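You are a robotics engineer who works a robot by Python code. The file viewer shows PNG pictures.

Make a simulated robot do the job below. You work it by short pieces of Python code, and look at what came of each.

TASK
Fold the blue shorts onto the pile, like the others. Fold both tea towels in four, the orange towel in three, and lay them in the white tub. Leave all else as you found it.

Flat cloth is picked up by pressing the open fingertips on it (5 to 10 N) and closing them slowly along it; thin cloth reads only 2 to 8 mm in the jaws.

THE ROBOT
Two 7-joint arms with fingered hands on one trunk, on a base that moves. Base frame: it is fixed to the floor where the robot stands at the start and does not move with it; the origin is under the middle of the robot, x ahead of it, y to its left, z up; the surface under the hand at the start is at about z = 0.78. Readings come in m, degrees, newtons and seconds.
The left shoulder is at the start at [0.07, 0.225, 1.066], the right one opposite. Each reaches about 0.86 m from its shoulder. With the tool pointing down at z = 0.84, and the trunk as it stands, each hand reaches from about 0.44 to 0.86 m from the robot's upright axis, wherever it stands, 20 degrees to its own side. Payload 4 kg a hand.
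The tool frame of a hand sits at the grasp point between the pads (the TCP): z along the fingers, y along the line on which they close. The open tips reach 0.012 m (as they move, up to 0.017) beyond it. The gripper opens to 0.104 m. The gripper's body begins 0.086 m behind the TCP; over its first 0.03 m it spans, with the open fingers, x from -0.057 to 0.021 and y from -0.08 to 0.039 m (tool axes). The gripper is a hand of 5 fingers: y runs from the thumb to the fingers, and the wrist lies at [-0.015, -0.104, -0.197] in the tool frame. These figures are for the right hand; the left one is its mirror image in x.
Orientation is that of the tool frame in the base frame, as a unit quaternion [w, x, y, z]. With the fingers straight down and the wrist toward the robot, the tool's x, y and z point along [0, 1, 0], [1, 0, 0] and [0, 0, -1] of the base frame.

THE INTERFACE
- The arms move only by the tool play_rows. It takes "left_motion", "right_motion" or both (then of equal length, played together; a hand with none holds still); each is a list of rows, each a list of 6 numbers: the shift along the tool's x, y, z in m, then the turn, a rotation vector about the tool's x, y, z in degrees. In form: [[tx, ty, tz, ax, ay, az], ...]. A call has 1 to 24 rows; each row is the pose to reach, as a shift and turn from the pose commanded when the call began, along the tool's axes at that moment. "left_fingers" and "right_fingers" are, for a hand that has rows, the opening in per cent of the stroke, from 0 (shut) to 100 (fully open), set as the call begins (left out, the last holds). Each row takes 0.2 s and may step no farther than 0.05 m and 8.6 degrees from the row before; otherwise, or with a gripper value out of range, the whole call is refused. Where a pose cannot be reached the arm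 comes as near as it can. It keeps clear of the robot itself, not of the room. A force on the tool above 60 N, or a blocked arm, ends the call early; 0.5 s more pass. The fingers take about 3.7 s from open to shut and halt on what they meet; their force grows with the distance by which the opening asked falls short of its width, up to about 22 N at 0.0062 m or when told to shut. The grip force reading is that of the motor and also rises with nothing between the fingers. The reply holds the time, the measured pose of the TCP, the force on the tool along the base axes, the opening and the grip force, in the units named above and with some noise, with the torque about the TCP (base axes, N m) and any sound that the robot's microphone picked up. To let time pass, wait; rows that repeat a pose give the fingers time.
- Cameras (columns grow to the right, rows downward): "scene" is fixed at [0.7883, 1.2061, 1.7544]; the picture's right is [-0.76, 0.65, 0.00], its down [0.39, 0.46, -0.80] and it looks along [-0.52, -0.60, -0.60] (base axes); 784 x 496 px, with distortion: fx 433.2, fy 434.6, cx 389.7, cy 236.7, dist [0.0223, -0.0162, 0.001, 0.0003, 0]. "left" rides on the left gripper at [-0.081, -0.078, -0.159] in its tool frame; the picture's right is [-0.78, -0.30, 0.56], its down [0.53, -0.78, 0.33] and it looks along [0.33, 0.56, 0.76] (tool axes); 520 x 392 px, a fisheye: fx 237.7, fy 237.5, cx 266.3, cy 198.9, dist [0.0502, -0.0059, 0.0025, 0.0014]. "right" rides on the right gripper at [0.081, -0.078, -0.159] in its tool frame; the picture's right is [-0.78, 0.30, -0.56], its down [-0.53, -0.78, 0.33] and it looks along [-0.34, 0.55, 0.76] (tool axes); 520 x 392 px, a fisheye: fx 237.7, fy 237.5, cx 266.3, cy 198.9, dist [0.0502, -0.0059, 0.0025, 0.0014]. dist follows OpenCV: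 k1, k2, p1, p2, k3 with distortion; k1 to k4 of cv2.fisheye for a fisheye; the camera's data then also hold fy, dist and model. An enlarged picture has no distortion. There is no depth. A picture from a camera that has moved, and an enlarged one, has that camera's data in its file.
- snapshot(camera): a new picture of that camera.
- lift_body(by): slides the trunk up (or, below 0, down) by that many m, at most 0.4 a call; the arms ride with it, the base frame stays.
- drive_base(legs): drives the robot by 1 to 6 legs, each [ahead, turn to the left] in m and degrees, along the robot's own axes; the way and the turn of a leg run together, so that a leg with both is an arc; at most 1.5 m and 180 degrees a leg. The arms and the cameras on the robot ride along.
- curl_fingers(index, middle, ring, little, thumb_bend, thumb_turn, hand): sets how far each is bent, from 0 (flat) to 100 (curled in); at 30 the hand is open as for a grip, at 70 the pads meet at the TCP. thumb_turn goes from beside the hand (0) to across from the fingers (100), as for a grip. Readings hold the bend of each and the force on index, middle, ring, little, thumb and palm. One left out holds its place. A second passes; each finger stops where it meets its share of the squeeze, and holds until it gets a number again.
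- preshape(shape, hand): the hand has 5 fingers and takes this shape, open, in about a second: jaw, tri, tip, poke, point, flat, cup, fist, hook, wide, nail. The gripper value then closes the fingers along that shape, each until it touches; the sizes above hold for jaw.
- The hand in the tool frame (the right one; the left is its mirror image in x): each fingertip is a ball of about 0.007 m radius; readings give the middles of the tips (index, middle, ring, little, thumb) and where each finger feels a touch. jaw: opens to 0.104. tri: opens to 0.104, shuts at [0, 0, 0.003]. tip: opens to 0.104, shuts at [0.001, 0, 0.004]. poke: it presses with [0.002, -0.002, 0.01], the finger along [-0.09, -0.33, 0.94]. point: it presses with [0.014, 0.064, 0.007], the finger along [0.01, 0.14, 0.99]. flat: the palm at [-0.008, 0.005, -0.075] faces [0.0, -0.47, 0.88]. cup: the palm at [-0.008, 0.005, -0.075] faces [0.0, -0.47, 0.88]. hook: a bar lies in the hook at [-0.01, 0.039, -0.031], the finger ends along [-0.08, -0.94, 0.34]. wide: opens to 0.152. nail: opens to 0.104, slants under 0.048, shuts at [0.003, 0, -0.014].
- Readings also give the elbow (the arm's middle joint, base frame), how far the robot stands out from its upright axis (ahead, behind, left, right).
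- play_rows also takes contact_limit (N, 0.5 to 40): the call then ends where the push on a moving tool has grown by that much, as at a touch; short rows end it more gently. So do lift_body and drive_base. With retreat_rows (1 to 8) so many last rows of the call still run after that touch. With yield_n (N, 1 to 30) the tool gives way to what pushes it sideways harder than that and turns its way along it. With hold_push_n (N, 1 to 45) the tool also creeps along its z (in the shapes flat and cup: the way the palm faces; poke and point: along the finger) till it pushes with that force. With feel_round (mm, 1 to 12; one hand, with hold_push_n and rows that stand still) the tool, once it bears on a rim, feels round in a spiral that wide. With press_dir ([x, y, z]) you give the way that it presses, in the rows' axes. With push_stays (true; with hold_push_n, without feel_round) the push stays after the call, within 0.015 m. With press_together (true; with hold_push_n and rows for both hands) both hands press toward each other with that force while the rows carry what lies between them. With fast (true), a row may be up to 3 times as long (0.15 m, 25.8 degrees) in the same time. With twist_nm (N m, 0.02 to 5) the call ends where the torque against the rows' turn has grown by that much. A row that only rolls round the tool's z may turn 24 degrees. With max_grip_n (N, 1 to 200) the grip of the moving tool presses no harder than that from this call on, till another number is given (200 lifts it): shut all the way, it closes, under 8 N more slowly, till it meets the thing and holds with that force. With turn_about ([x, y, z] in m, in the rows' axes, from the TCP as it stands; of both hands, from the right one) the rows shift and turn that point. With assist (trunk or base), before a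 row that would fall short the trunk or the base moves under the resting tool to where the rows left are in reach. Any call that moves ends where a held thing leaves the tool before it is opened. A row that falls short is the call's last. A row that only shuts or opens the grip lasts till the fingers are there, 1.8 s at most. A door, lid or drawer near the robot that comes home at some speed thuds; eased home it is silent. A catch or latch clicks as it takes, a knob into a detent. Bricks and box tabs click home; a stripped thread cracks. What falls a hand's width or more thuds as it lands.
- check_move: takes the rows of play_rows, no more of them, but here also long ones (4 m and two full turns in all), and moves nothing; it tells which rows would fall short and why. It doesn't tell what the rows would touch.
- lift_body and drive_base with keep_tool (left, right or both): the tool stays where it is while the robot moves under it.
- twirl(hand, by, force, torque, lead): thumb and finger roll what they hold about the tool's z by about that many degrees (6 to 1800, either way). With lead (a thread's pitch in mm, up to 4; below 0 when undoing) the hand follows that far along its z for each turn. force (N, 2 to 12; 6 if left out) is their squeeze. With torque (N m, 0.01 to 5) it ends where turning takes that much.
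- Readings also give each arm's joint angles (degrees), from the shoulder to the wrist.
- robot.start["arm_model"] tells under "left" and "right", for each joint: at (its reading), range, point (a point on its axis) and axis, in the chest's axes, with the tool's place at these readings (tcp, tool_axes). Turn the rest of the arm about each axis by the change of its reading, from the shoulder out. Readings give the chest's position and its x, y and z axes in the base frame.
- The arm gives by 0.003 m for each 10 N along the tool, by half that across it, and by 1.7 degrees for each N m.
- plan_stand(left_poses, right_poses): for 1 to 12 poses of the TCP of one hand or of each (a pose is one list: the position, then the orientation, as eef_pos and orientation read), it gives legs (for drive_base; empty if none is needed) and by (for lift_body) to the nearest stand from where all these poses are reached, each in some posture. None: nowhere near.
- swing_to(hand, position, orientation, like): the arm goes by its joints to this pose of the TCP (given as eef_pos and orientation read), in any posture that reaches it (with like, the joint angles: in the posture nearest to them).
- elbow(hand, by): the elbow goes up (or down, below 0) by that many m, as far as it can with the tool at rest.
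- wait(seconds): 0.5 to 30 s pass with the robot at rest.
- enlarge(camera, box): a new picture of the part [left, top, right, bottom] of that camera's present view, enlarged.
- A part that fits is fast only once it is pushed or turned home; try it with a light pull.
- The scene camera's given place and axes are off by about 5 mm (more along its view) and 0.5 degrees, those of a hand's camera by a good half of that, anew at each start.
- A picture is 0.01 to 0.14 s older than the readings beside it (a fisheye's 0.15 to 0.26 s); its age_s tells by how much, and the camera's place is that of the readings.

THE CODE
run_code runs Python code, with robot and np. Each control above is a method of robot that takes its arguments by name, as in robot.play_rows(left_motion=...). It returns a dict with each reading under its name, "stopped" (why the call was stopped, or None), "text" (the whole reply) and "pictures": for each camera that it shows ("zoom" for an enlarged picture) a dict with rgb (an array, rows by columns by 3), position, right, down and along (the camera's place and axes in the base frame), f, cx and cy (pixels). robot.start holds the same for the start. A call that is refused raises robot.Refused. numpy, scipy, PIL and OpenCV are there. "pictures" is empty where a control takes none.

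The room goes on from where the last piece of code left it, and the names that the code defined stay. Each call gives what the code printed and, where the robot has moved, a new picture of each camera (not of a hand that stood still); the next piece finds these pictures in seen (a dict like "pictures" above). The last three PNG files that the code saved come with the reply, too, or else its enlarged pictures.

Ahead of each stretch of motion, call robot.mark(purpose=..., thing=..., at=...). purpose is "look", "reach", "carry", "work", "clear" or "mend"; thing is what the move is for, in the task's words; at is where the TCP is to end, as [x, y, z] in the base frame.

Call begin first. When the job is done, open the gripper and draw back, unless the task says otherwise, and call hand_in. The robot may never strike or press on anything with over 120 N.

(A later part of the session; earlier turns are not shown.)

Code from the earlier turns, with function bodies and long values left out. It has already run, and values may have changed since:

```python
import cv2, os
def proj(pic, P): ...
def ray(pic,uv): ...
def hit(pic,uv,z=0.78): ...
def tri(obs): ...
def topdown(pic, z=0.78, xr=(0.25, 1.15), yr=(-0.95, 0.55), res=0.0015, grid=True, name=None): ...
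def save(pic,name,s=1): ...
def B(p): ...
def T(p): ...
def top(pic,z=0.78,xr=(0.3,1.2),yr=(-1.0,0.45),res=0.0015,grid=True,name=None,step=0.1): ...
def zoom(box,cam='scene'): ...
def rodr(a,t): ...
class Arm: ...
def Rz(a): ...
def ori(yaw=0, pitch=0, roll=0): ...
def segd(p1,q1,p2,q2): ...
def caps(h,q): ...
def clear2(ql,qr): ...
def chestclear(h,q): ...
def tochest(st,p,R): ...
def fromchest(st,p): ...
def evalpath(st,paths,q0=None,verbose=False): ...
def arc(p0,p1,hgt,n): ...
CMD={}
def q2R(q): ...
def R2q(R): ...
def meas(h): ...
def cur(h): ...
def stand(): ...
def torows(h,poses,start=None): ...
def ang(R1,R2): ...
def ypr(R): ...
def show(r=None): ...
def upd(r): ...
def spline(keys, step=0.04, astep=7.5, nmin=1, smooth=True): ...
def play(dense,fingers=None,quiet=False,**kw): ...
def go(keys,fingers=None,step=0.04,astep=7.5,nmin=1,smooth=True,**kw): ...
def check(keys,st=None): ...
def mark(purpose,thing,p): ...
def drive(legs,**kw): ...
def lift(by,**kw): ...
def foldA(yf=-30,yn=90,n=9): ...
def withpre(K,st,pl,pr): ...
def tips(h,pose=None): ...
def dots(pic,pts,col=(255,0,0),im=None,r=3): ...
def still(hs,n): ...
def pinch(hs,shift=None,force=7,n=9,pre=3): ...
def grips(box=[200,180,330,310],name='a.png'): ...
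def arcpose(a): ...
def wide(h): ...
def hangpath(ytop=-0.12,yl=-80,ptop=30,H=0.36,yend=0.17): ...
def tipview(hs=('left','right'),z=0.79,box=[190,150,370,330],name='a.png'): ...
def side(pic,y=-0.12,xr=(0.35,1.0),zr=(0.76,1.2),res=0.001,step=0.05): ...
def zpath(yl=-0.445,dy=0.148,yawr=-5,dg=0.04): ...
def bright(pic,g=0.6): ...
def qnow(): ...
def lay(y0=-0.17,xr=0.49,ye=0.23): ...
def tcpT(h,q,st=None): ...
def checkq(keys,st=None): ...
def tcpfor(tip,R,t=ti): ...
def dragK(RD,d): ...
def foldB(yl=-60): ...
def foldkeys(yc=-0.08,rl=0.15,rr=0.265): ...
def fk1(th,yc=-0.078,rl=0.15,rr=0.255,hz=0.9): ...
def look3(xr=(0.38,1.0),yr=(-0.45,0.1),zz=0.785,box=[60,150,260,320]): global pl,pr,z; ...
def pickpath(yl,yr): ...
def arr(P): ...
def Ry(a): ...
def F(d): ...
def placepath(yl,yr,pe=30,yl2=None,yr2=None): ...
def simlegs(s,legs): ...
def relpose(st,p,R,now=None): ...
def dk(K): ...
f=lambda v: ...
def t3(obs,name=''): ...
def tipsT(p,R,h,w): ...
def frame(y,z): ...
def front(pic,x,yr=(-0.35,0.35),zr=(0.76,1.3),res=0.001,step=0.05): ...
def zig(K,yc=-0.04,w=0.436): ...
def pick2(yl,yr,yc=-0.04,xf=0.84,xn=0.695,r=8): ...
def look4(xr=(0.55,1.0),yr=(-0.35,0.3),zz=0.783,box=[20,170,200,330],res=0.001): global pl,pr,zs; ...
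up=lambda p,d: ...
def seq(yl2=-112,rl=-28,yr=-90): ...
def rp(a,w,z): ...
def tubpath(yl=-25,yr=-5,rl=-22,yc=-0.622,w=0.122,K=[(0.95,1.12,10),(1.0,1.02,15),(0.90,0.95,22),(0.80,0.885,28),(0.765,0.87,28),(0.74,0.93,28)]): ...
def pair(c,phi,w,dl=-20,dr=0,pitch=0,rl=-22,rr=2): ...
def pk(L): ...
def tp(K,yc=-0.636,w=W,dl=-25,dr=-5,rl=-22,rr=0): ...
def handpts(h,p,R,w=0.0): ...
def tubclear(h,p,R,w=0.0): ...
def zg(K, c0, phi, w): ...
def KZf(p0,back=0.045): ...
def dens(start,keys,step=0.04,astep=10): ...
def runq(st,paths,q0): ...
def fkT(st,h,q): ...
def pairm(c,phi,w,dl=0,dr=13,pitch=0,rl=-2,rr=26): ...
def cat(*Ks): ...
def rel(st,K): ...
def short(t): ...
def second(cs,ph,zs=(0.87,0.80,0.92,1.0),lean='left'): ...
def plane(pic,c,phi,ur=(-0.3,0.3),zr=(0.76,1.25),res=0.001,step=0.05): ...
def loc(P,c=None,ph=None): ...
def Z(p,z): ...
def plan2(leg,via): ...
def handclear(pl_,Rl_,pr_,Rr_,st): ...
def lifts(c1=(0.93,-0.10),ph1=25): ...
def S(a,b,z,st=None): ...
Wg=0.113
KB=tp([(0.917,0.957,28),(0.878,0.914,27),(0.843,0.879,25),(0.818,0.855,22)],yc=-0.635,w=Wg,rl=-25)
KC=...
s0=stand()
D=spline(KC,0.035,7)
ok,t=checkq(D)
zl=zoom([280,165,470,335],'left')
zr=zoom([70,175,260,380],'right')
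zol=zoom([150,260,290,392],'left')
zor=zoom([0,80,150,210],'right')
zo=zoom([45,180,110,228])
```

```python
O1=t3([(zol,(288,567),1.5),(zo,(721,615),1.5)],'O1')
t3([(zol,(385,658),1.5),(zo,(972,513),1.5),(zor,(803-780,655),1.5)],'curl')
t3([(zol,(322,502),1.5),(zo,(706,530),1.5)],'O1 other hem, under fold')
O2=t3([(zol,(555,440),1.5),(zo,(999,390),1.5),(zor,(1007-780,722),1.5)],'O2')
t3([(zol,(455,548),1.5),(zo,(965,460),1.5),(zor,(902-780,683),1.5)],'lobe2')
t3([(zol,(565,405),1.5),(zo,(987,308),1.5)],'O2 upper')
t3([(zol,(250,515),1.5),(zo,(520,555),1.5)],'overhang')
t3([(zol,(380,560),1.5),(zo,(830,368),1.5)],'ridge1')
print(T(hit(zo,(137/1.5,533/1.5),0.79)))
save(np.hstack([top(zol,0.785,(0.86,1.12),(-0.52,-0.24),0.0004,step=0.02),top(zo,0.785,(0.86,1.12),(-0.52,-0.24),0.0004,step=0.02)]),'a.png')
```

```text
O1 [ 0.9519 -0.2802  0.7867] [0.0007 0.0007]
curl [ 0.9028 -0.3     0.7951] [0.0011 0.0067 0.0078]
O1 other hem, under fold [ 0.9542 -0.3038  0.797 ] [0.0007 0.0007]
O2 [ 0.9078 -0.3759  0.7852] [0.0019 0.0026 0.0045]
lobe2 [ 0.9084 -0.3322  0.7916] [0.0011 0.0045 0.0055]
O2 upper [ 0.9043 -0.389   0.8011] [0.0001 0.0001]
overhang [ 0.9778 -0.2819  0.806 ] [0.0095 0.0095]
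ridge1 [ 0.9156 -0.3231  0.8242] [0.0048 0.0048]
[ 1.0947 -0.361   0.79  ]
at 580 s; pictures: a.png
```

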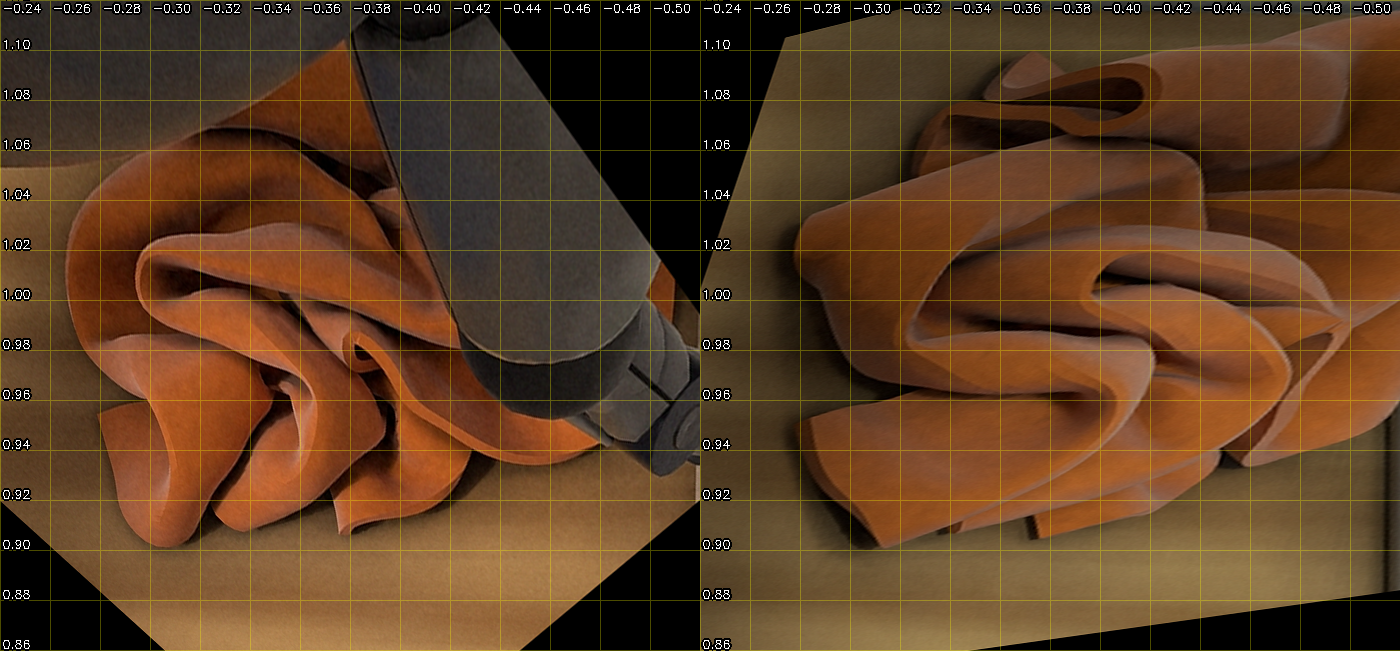

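```python
pO=np.array([0.928,-0.297,0])
K={'left':[((0.905,-0.38,0.96),ori(-12,6,-8)),(Z(pO,0.86),ori(4,0,0))],'right':[((0.85,-0.58,0.99),ori(-10,12,6)),((0.85,-0.51,0.94),ori(-10,15,12))]}
QN=qnow(); s0=stand()
D=spline(K,0.035,7); 
KK=cat(D,{'left':[(Z(pO,0.795),ori(4,0,0)),((0.9,-0.22,0.92),ori(-5,5,-10)),((0.88,-0.15,1.15),ori(-15,15,-15)),((0.88,-0.15,1.35),ori(-20,25,-20))],'right':[K['right'][-1]]*4})
ok,t=checkq(KK); print(len(D['left']),ok,t,F(evalpath(s0,D)))
if ok:
    mark('reach','orange towel',Z(pO,0.795))
    play(D,fingers={'left':34,'right':30})
    zol=zoom([170,130,400,350],'left'); zor=zoom([40,120,280,340],'right'); save(np.hstack([zol['rgb'],zor['rgb']]),'b.png',1.5)
    zo=zoom([45,170,125,232]); save(zo,'c.png',1.5)
```

```text
8 True  {'err': 0.0002, 'arms': 0.04, 'chest': 0.084, 'margin': 15.0, 'elb_y': -0.65, 'elb_z': 1.04}
left p [ 0.9282 -0.2971  0.8604] ypr [ 3.9 -0.1 -0.1] F [ 0.3 -1.4 -0.2] w 0.034 gf 0.0 ff [0.0, 0.0, 0.0, 0.0, 0.1, 0.1] q [82, 26, -91, 100, 47, -98, 107] elb [0.88 0.02 1.08]
right p [ 0.85   -0.5109  0.9398] ypr [-10.1  14.8  11.9] F [-0.2  0.3  0.8] w 0.0299 gf 0.0 ff [0.0, 0.1, 0.1, 0.0, 0.1, 0.1] q [90, 50, -95, 105, 59, -39, 53] elb [ 0.4  -0.65  1.12]
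stand [  0.384  -0.1   -30.734   1.126] t 583.1
at 583 s; pictures: scene, right, left, b.png, c.png
```

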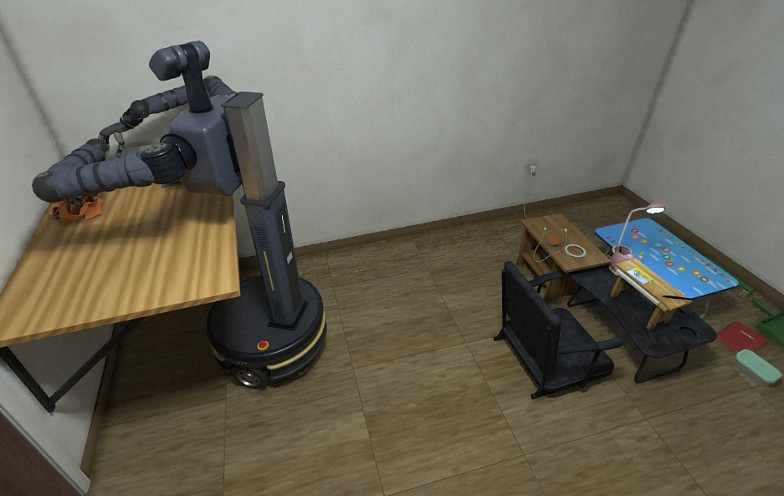

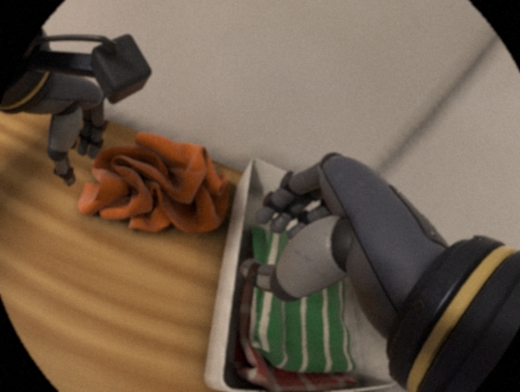

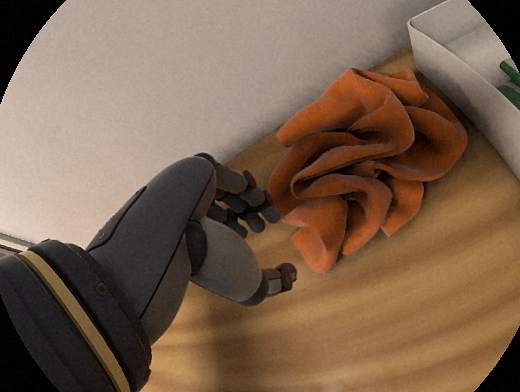

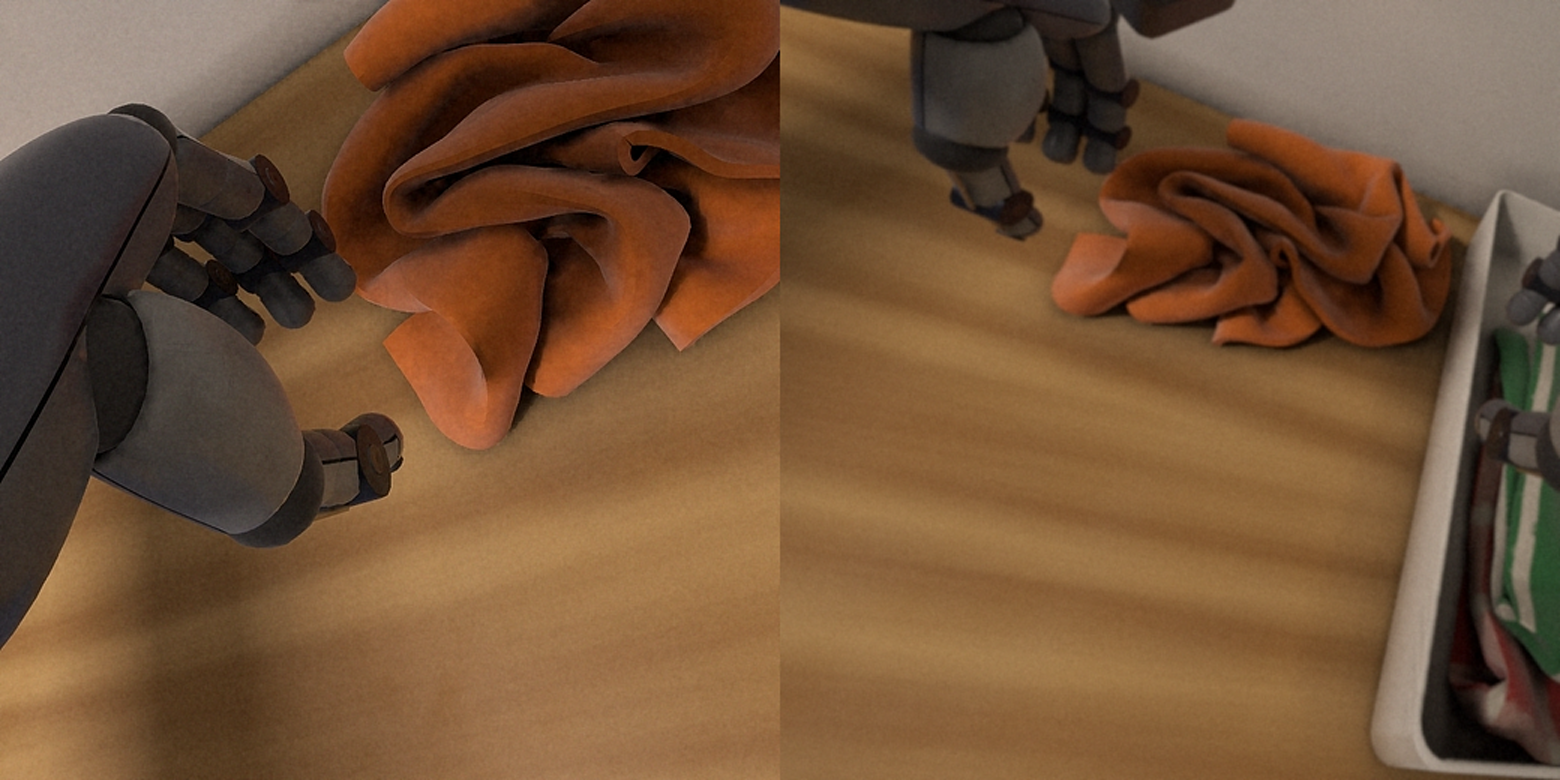

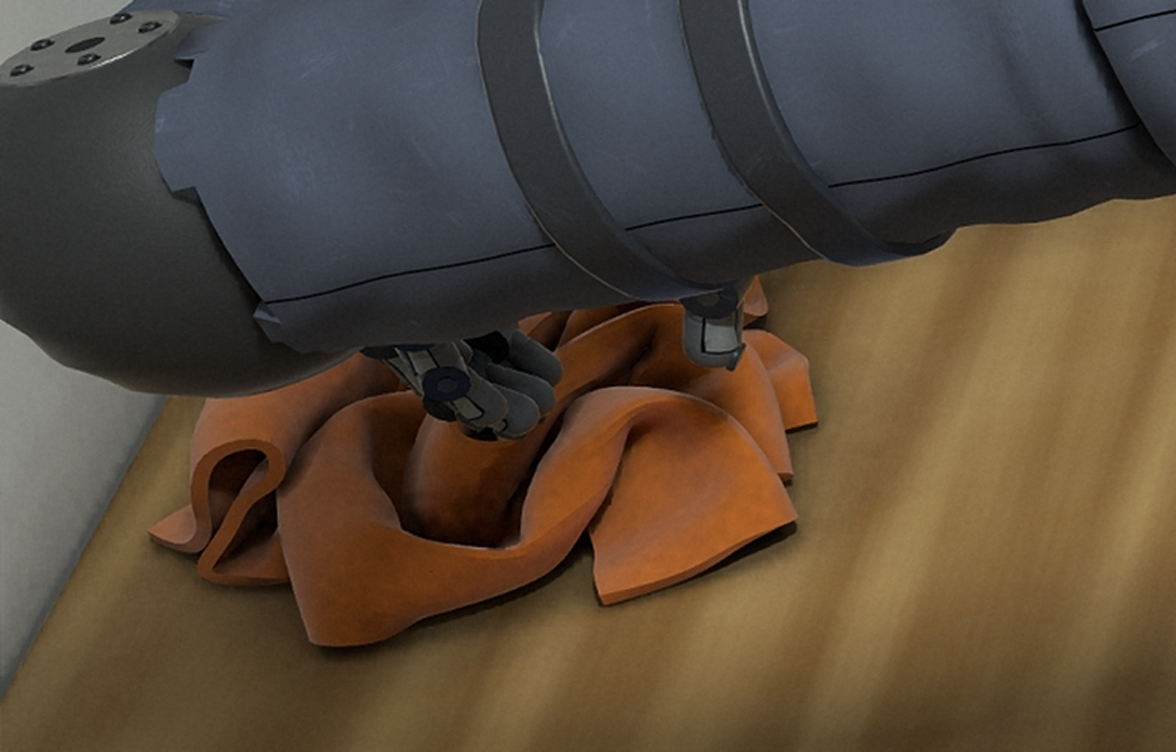

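```python
t3([(zol,(384,344),1.5),(zo,(601,598),1.5),(zor,(1077-780,234),1.5)],'O1')
t3([(zol,(416,314),1.5),(zo,(590,530),1.5)],'H2')
t3([(zol,(478,449),1.5),(zo,(795,520),1.5)],'curl')
t3([(zol,(432,420),1.5),(zo,(735,545),1.5)],'hem mid')
t3([(zol,(681,350),1.5),(zo,(817,425),1.5),(zor,(1215-780,343),1.5)],'O2')
im=top(zol,0.79,(0.87,1.03),(-0.40,-0.24),0.00025,step=0.02)
def dot(im,P,xr,yr,res,c=(0,255,255),r=0.007): cv2.circle(im,(int((yr[1]-P[1])/res),int((xr[1]-P[0])/res)),int(r/res),c,1)
o=0.017
for t_ in [(-0.006,0.007+o,0.004),(0.011,0.007+o,0.004),(0.027,0.008+o,0),(0,-0.008-o,0.003)]:
    dot(im,Z(pO,0.795)+ori(4,0,0)@np.array(t_),(0.87,1.03),(-0.40,-0.24),0.00025)
save(im,'a.png',1.3)
```

```text
O1 [ 0.9541 -0.2833  0.7859] [0.0025 0.0023 0.0038]
H2 [ 0.955  -0.3068  0.7959] [0.0005 0.0005]
curl [ 0.9008 -0.3083  0.7871] [0.001 0.001]
hem mid [ 0.9159 -0.2961  0.7885] [0.0011 0.0011]
O2 [ 0.9086 -0.3798  0.7834] [0.0025 0.0029 0.0043]
at 583 s; pictures: a.png
```

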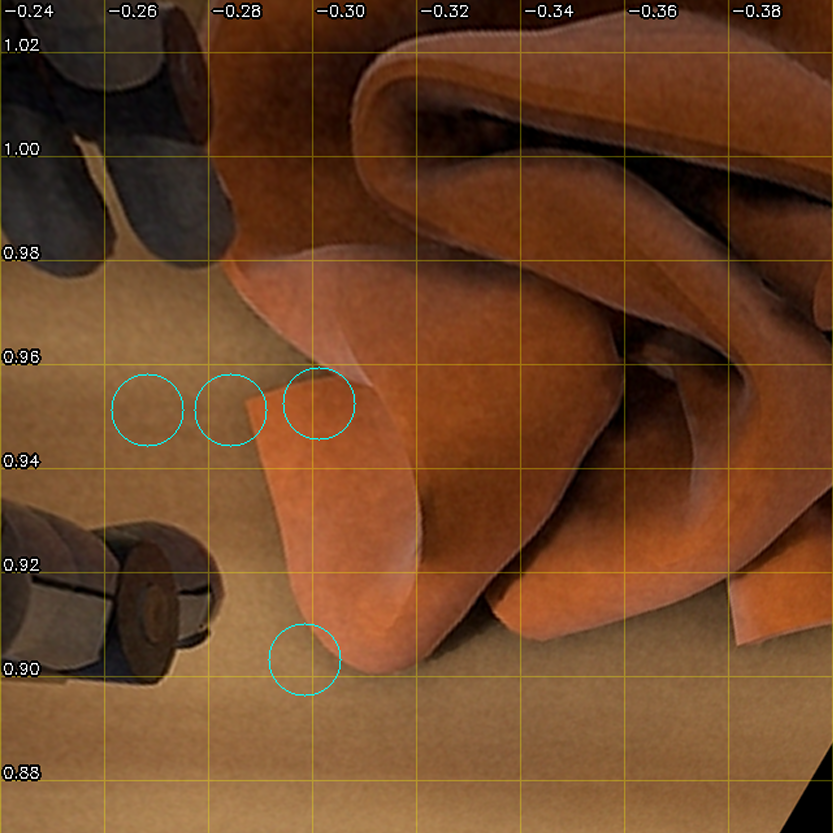

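```python
pO=np.array([0.929,-0.299,0]); RO=ori(17,0,0)
K={'left':[(Z(pO,0.825),RO),(Z(pO,0.801),RO)]}
QN=qnow(); D=spline(K,0.02,6)
KK=cat(D,{'left':[(Z(pO,0.793),RO),((0.92,-0.27,0.85),ori(10,3,-5)),((0.9,-0.22,0.92),ori(-5,5,-10))]})
ok,t=checkq(KK); print(len(D['left']),ok,t,F(evalpath(s0,D)))
if ok:
    r=play(D,fingers={'left':31})
    zo=zoom([55,180,125,235]); save(zo,'c.png',1.3); save(zoom([220,170,360,310],'left'),'a.png',1.3)
```

```text
4 True  {'err': 0.0002, 'arms': 9.0, 'chest': 0.092, 'margin': 12.0, 'elb_y': -0.01, 'elb_z': 1.03}
left p [ 0.9294 -0.2991  0.8012] ypr [16.9  0.2  0.2] F [-0.7 -1.8  0.2] w 0.0323 gf 0.1 ff [0.1, 0.0, 0.0, 0.1, 0.1, 0.1] q [76, 21, -94, 91, 44, -100, 119] elb [ 0.87 -0.01  1.05]
right p [ 0.8499 -0.5108  0.9397] ypr [-10.1  14.8  11.9] F [-0.4  0.   0.7] w 0.0299 gf 0.1 ff [0.1, 0.0, 0.0, 0.1, 0.1, 0.1] q [90, 50, -95, 105, 58, -39, 53] elb [ 0.4  -0.65  1.12]
stand [  0.384  -0.1   -30.734   1.126] t 584.4
at 584 s; pictures: scene, left, c.png, a.png
```

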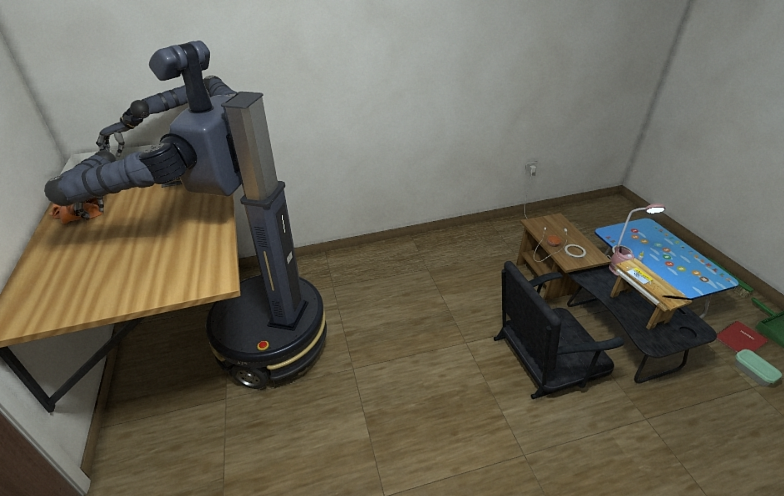

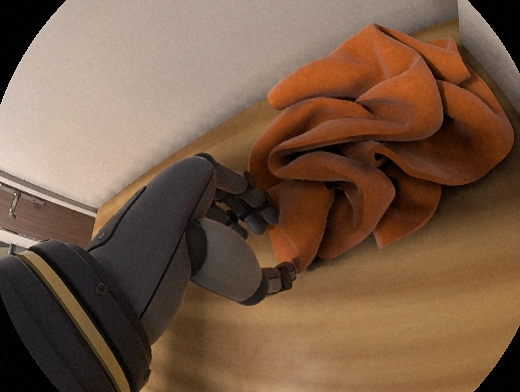

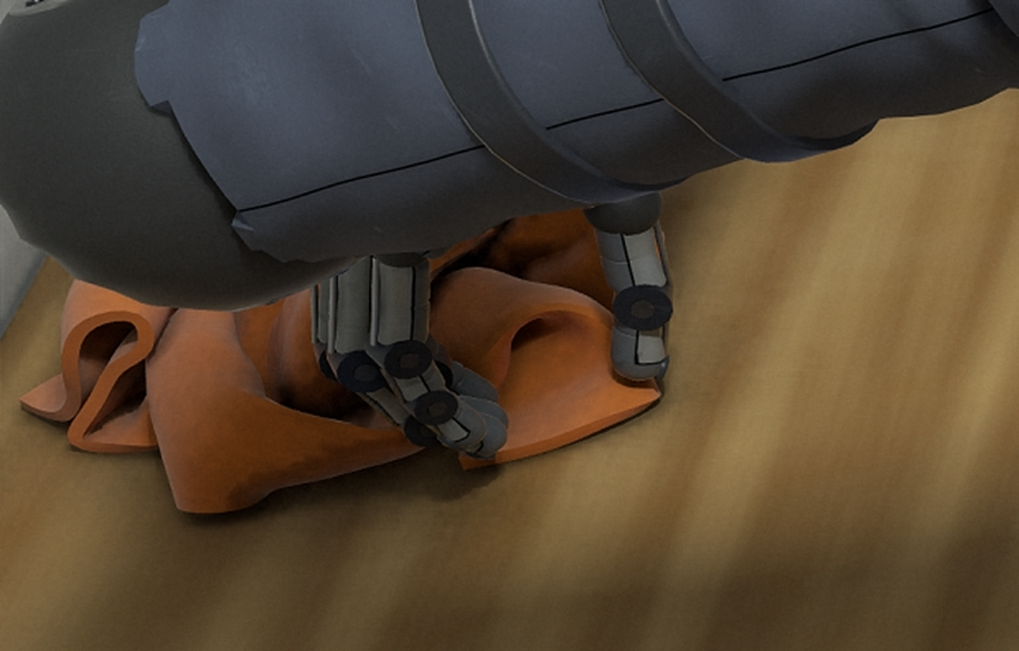

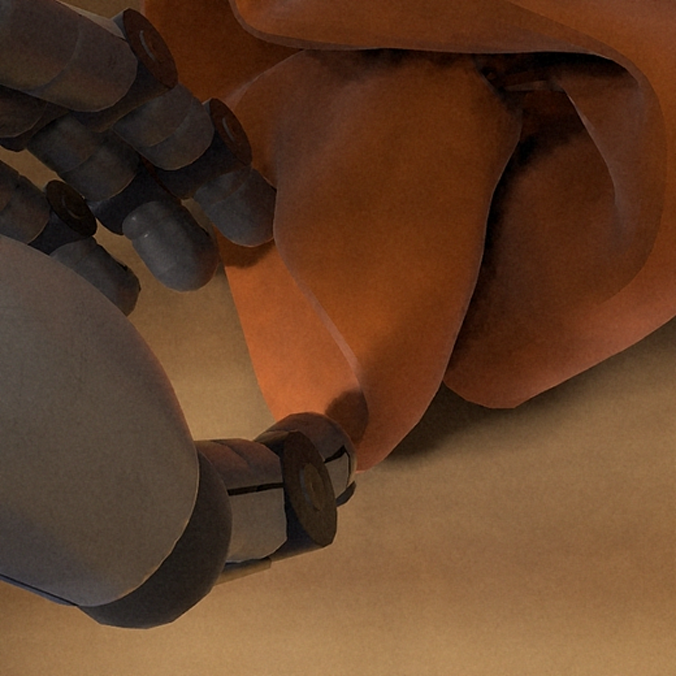

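```python
pinch(['left'],force=7); CMD.clear()
save(zoom([220,170,360,310],'left'),'b.png',1.2)
K={'left':[((0.927,-0.293,0.82),ori(15,0,-2)),((0.915,-0.255,0.865),ori(5,5,-10))]}
D=spline(K,0.02,6); ok,t=checkq(D); print(ok,t)
if ok:
    mark('work','orange towel',K['left'][-1][0])
    play(D)
    zo=zoom([45,170,135,240]); save(zo,'c.png',1.3)
    zol=zoom([230,100,480,340],'left'); zor=zoom([20,100,250,300],'right'); save(np.hstack([zol['rgb'],zor['rgb']]),'a.png',1.5)
```

```text
left p [ 0.9297 -0.2994  0.7958] ypr [16.9  0.2  0.2] F [-0.5 -3.4  2.8] w 0.0323 gf 0.1 ff [0.0, 0.0, 0.1, 0.1, 0.1, 0.0] q [75, 21, -94, 91, 44, -100, 119] elb [ 0.87 -0.01  1.04]
right p [ 0.8498 -0.5108  0.9398] ypr [-10.1  14.8  11.9] F [-0.5  0.1  0.7] w 0.0299 gf 0.0 ff [0.1, 0.0, 0.0, 0.0, 0.0, 0.0] q [90, 50, -95, 105, 58, -39, 53] elb [ 0.4  -0.65  1.12]
stand [  0.384  -0.1   -30.734   1.126] t 585.1
left p [ 0.9293 -0.2996  0.7944] ypr [16.9  0.2  0.1] F [ 2.6 -0.6  6.9] w 0.0 gf 22.1 ff [0.0, 0.0, 0.1, 0.1, 0.1, 0.0] q [75, 21, -94, 91, 44, -100, 119] elb [ 0.87 -0.01  1.04]
right p [ 0.849  -0.5106  0.9402] ypr [-10.1  14.8  11.9] F [-0.4  0.   0.7] w 0.0299 gf 0.0 ff [0.1, 0.1, 0.0, 0.0, 0.1, 0.0] q [90, 50, -95, 105, 58, -39, 53] elb [ 0.4  -0.65  1.12]
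stand [  0.383  -0.1   -30.729   1.126] t 588.5
True 
left p [ 0.9154 -0.2541  0.8622] ypr [  5.3   4.7 -10.1] F [ 1.7 -1.5 -1.7] w 0.0 gf 22.1 ff [0.1, 0.0, 0.1, 0.0, 0.1, 0.1] q [79, 37, -94, 117, 37, -96, 119] elb [0.88 0.08 1.08]
right p [ 0.8495 -0.5106  0.94  ] ypr [-10.1  14.8  11.9] F [-0.2 -0.1  0.7] w 0.0299 gf 0.1 ff [0.0, 0.0, 0.0, 0.1, 0.1, 0.0] q [90, 50, -95, 105, 58, -39, 53] elb [ 0.4  -0.65  1.12]
stand [  0.384  -0.1   -30.734   1.127] t 590.0
at 590 s; pictures: scene, left, b.png, c.png, a.png
```

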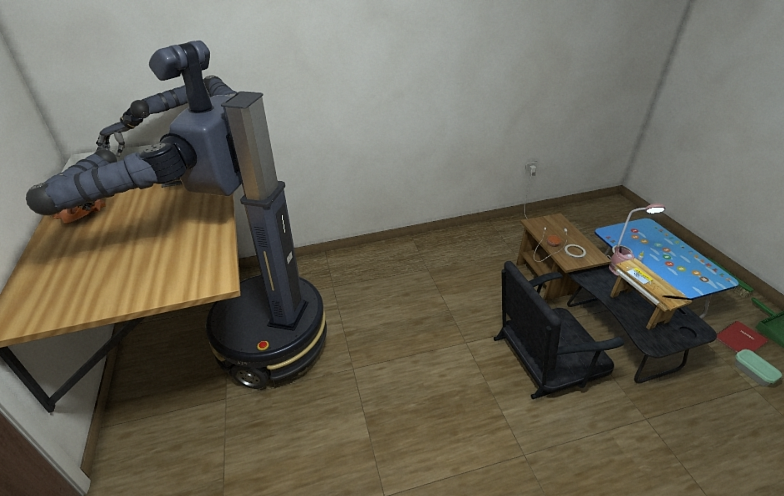

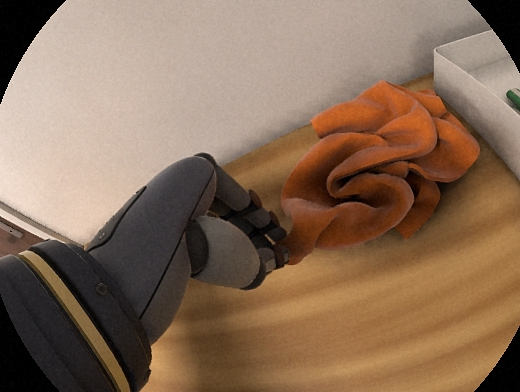

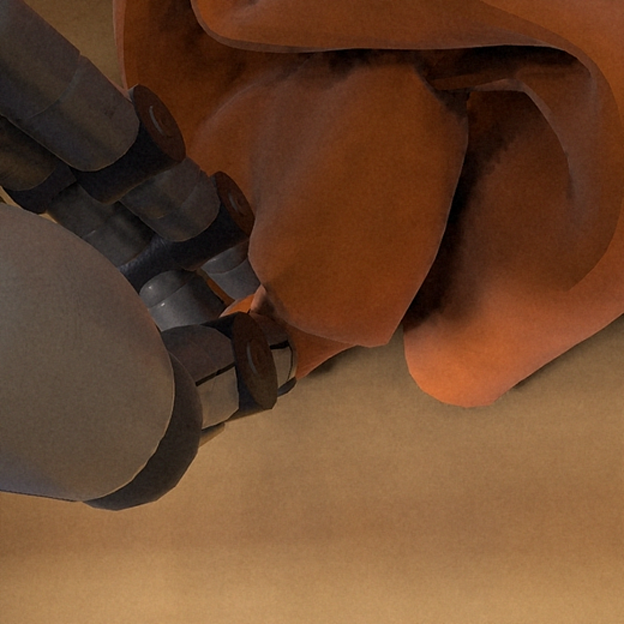

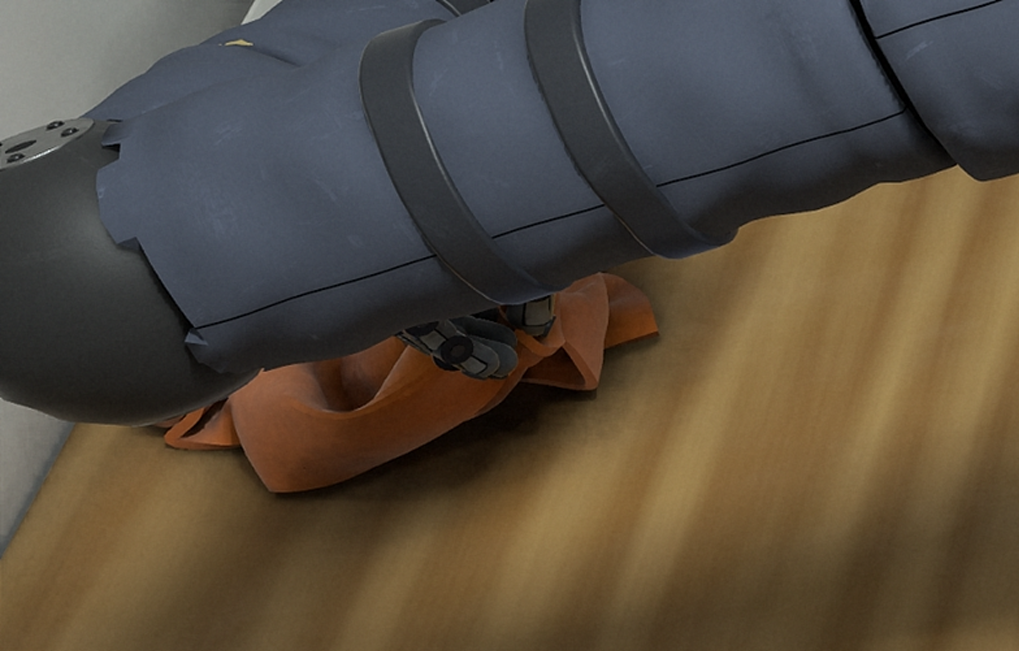

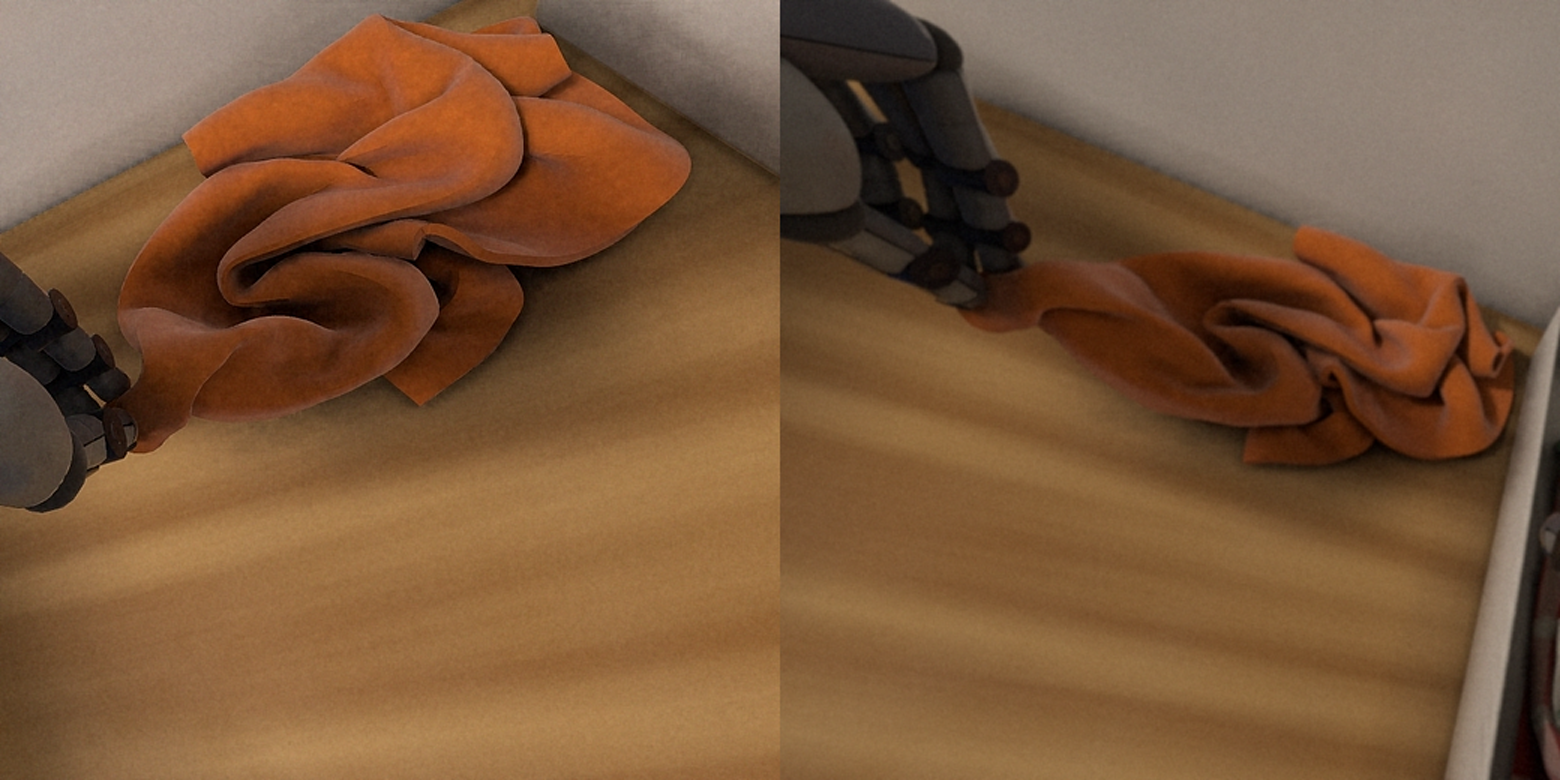

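```python
K={'left':[((0.905,-0.235,0.93),ori(-5,8,-14)),((0.89,-0.23,1.03),ori(-15,12,-18))]}
QN=qnow(); D=spline(K,0.03,6); ok,t=checkq(D); print(ok,t,F(evalpath(s0,D)))
if ok:
    play(D)
    zo=zoom([45,150,135,240]); save(zo,'c.png',1.3)
    zol=zoom([230,150,480,392],'left'); zor=zoom([0,40,250,300],'right'); save(np.hstack([zol['rgb'],zor['rgb']]),'a.png',1.5)
```

```text
True  {'err': 0.0002, 'arms': 9.0, 'chest': 0.132, 'margin': 10.0, 'elb_y': 0.1, 'elb_z': 1.07}
left p [ 0.8913 -0.2293  1.0266] ypr [-14.8  12.1 -17.9] F [ 2.3 -0.5 -2.4] w 0.0 gf 21.9 ff [0.1, 0.0, 0.0, 0.0, 0.0, 0.0] q [94, 55, -81, 134, 49, -85, 100] elb [0.87 0.17 1.14]
right p [ 0.8498 -0.5111  0.9396] ypr [-10.1  14.8  11.9] F [ 0.1 -0.7  1.2] w 0.0299 gf 0.0 ff [0.0, 0.0, 0.0, 0.0, 0.1, 0.0] q [90, 50, -95, 105, 58, -39, 53] elb [ 0.4  -0.65  1.12]
stand [  0.384  -0.1   -30.734   1.127] t 591.9
at 593 s; pictures: scene, left, c.png, a.png
```

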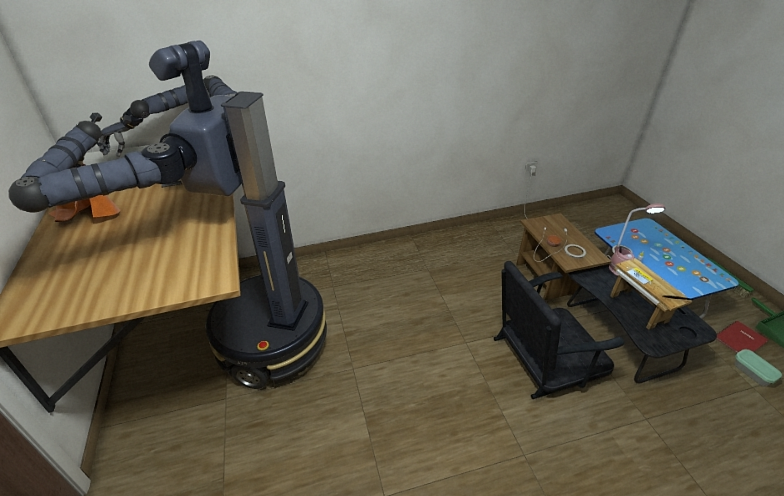

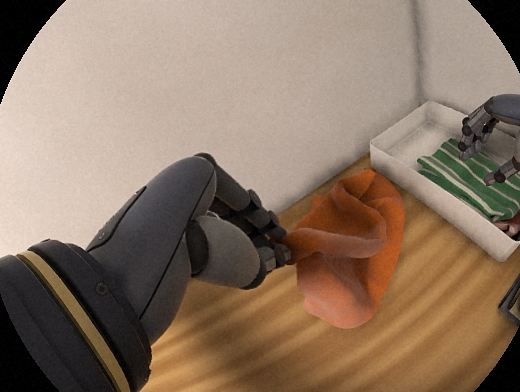

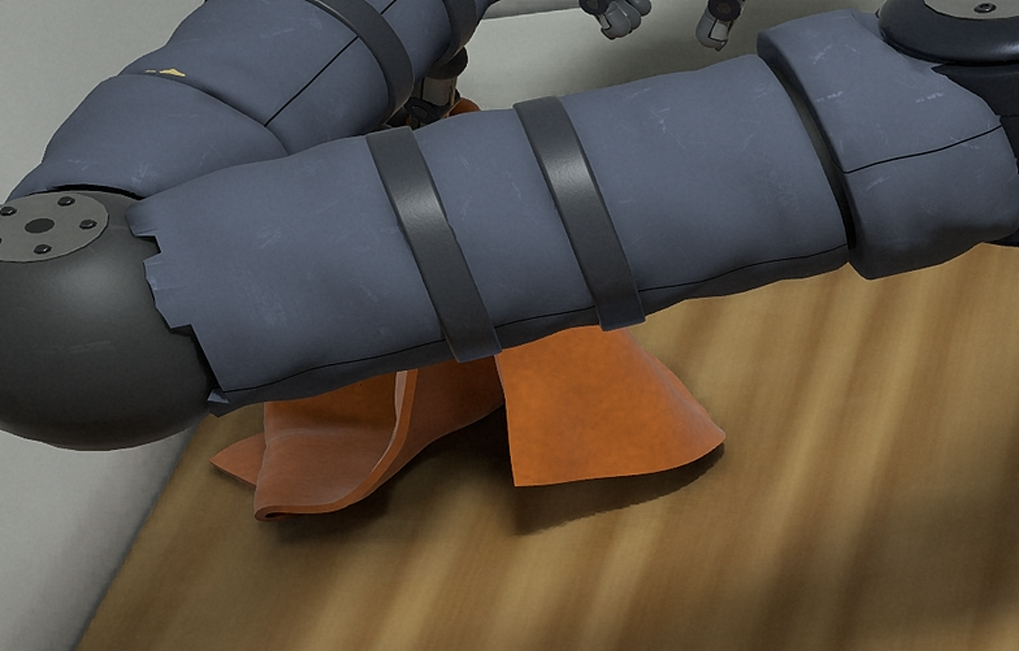

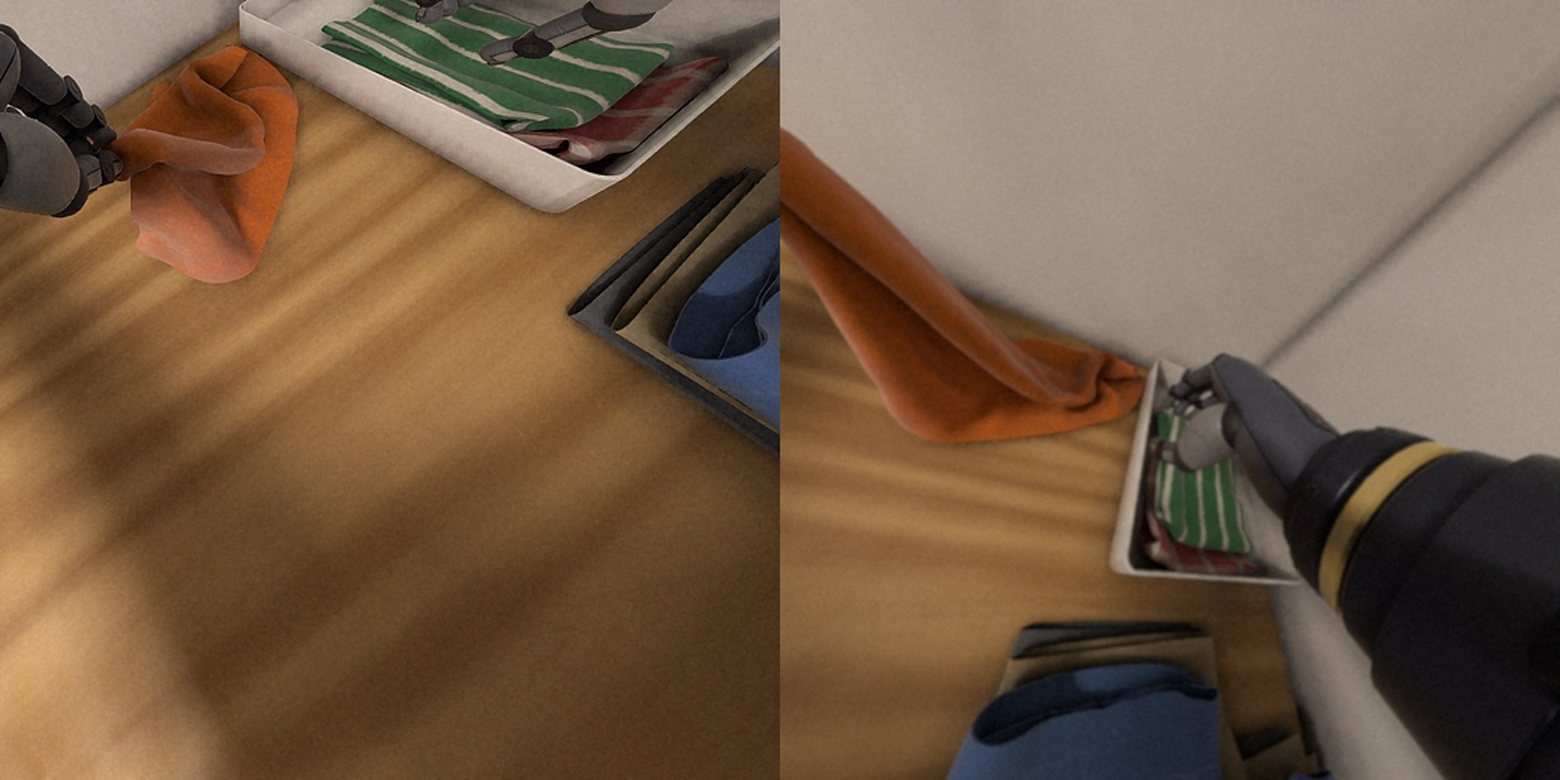

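```python
print(cur('left')[0],cur('right')[0],stand())
zo=zoom([45,150,135,240]); zol=zoom([270,200,420,340],'left'); zor=zoom([0,60,240,260],'right')
save(zo,'c.png',1.3); save(np.hstack([zol['rgb'],zor['rgb']]),'a.png',1.5)
print(zol['rgb'].shape,zor['rgb'].shape)
for z in (0.785,0.80,0.815,0.83): print(z,T(hit(zo,(515/1.3,486/1.3),z)).round(3),T(hit(zo,(212/1.3,462/1.3),z)).round(3))
```

```text
[ 0.89 -0.23  1.03] [ 0.8498 -0.5111  0.9396] (np.float64(0.3841825387045496), np.float64(-0.10039291287001904), np.float64(-30.73359809902286), np.float64(1.1267))
(520, 520, 3) (520, 520, 3)
0.785 [ 0.938 -0.293  0.785] [ 1.099 -0.372  0.785]
0.8 [ 0.928 -0.266  0.8  ] [ 1.086 -0.344  0.8  ]
0.815 [ 0.917 -0.24   0.815] [ 1.073 -0.316  0.815]
0.83 [ 0.907 -0.214  0.83 ] [ 1.061 -0.289  0.83 ]
at 596 s; pictures: c.png, a.png
```

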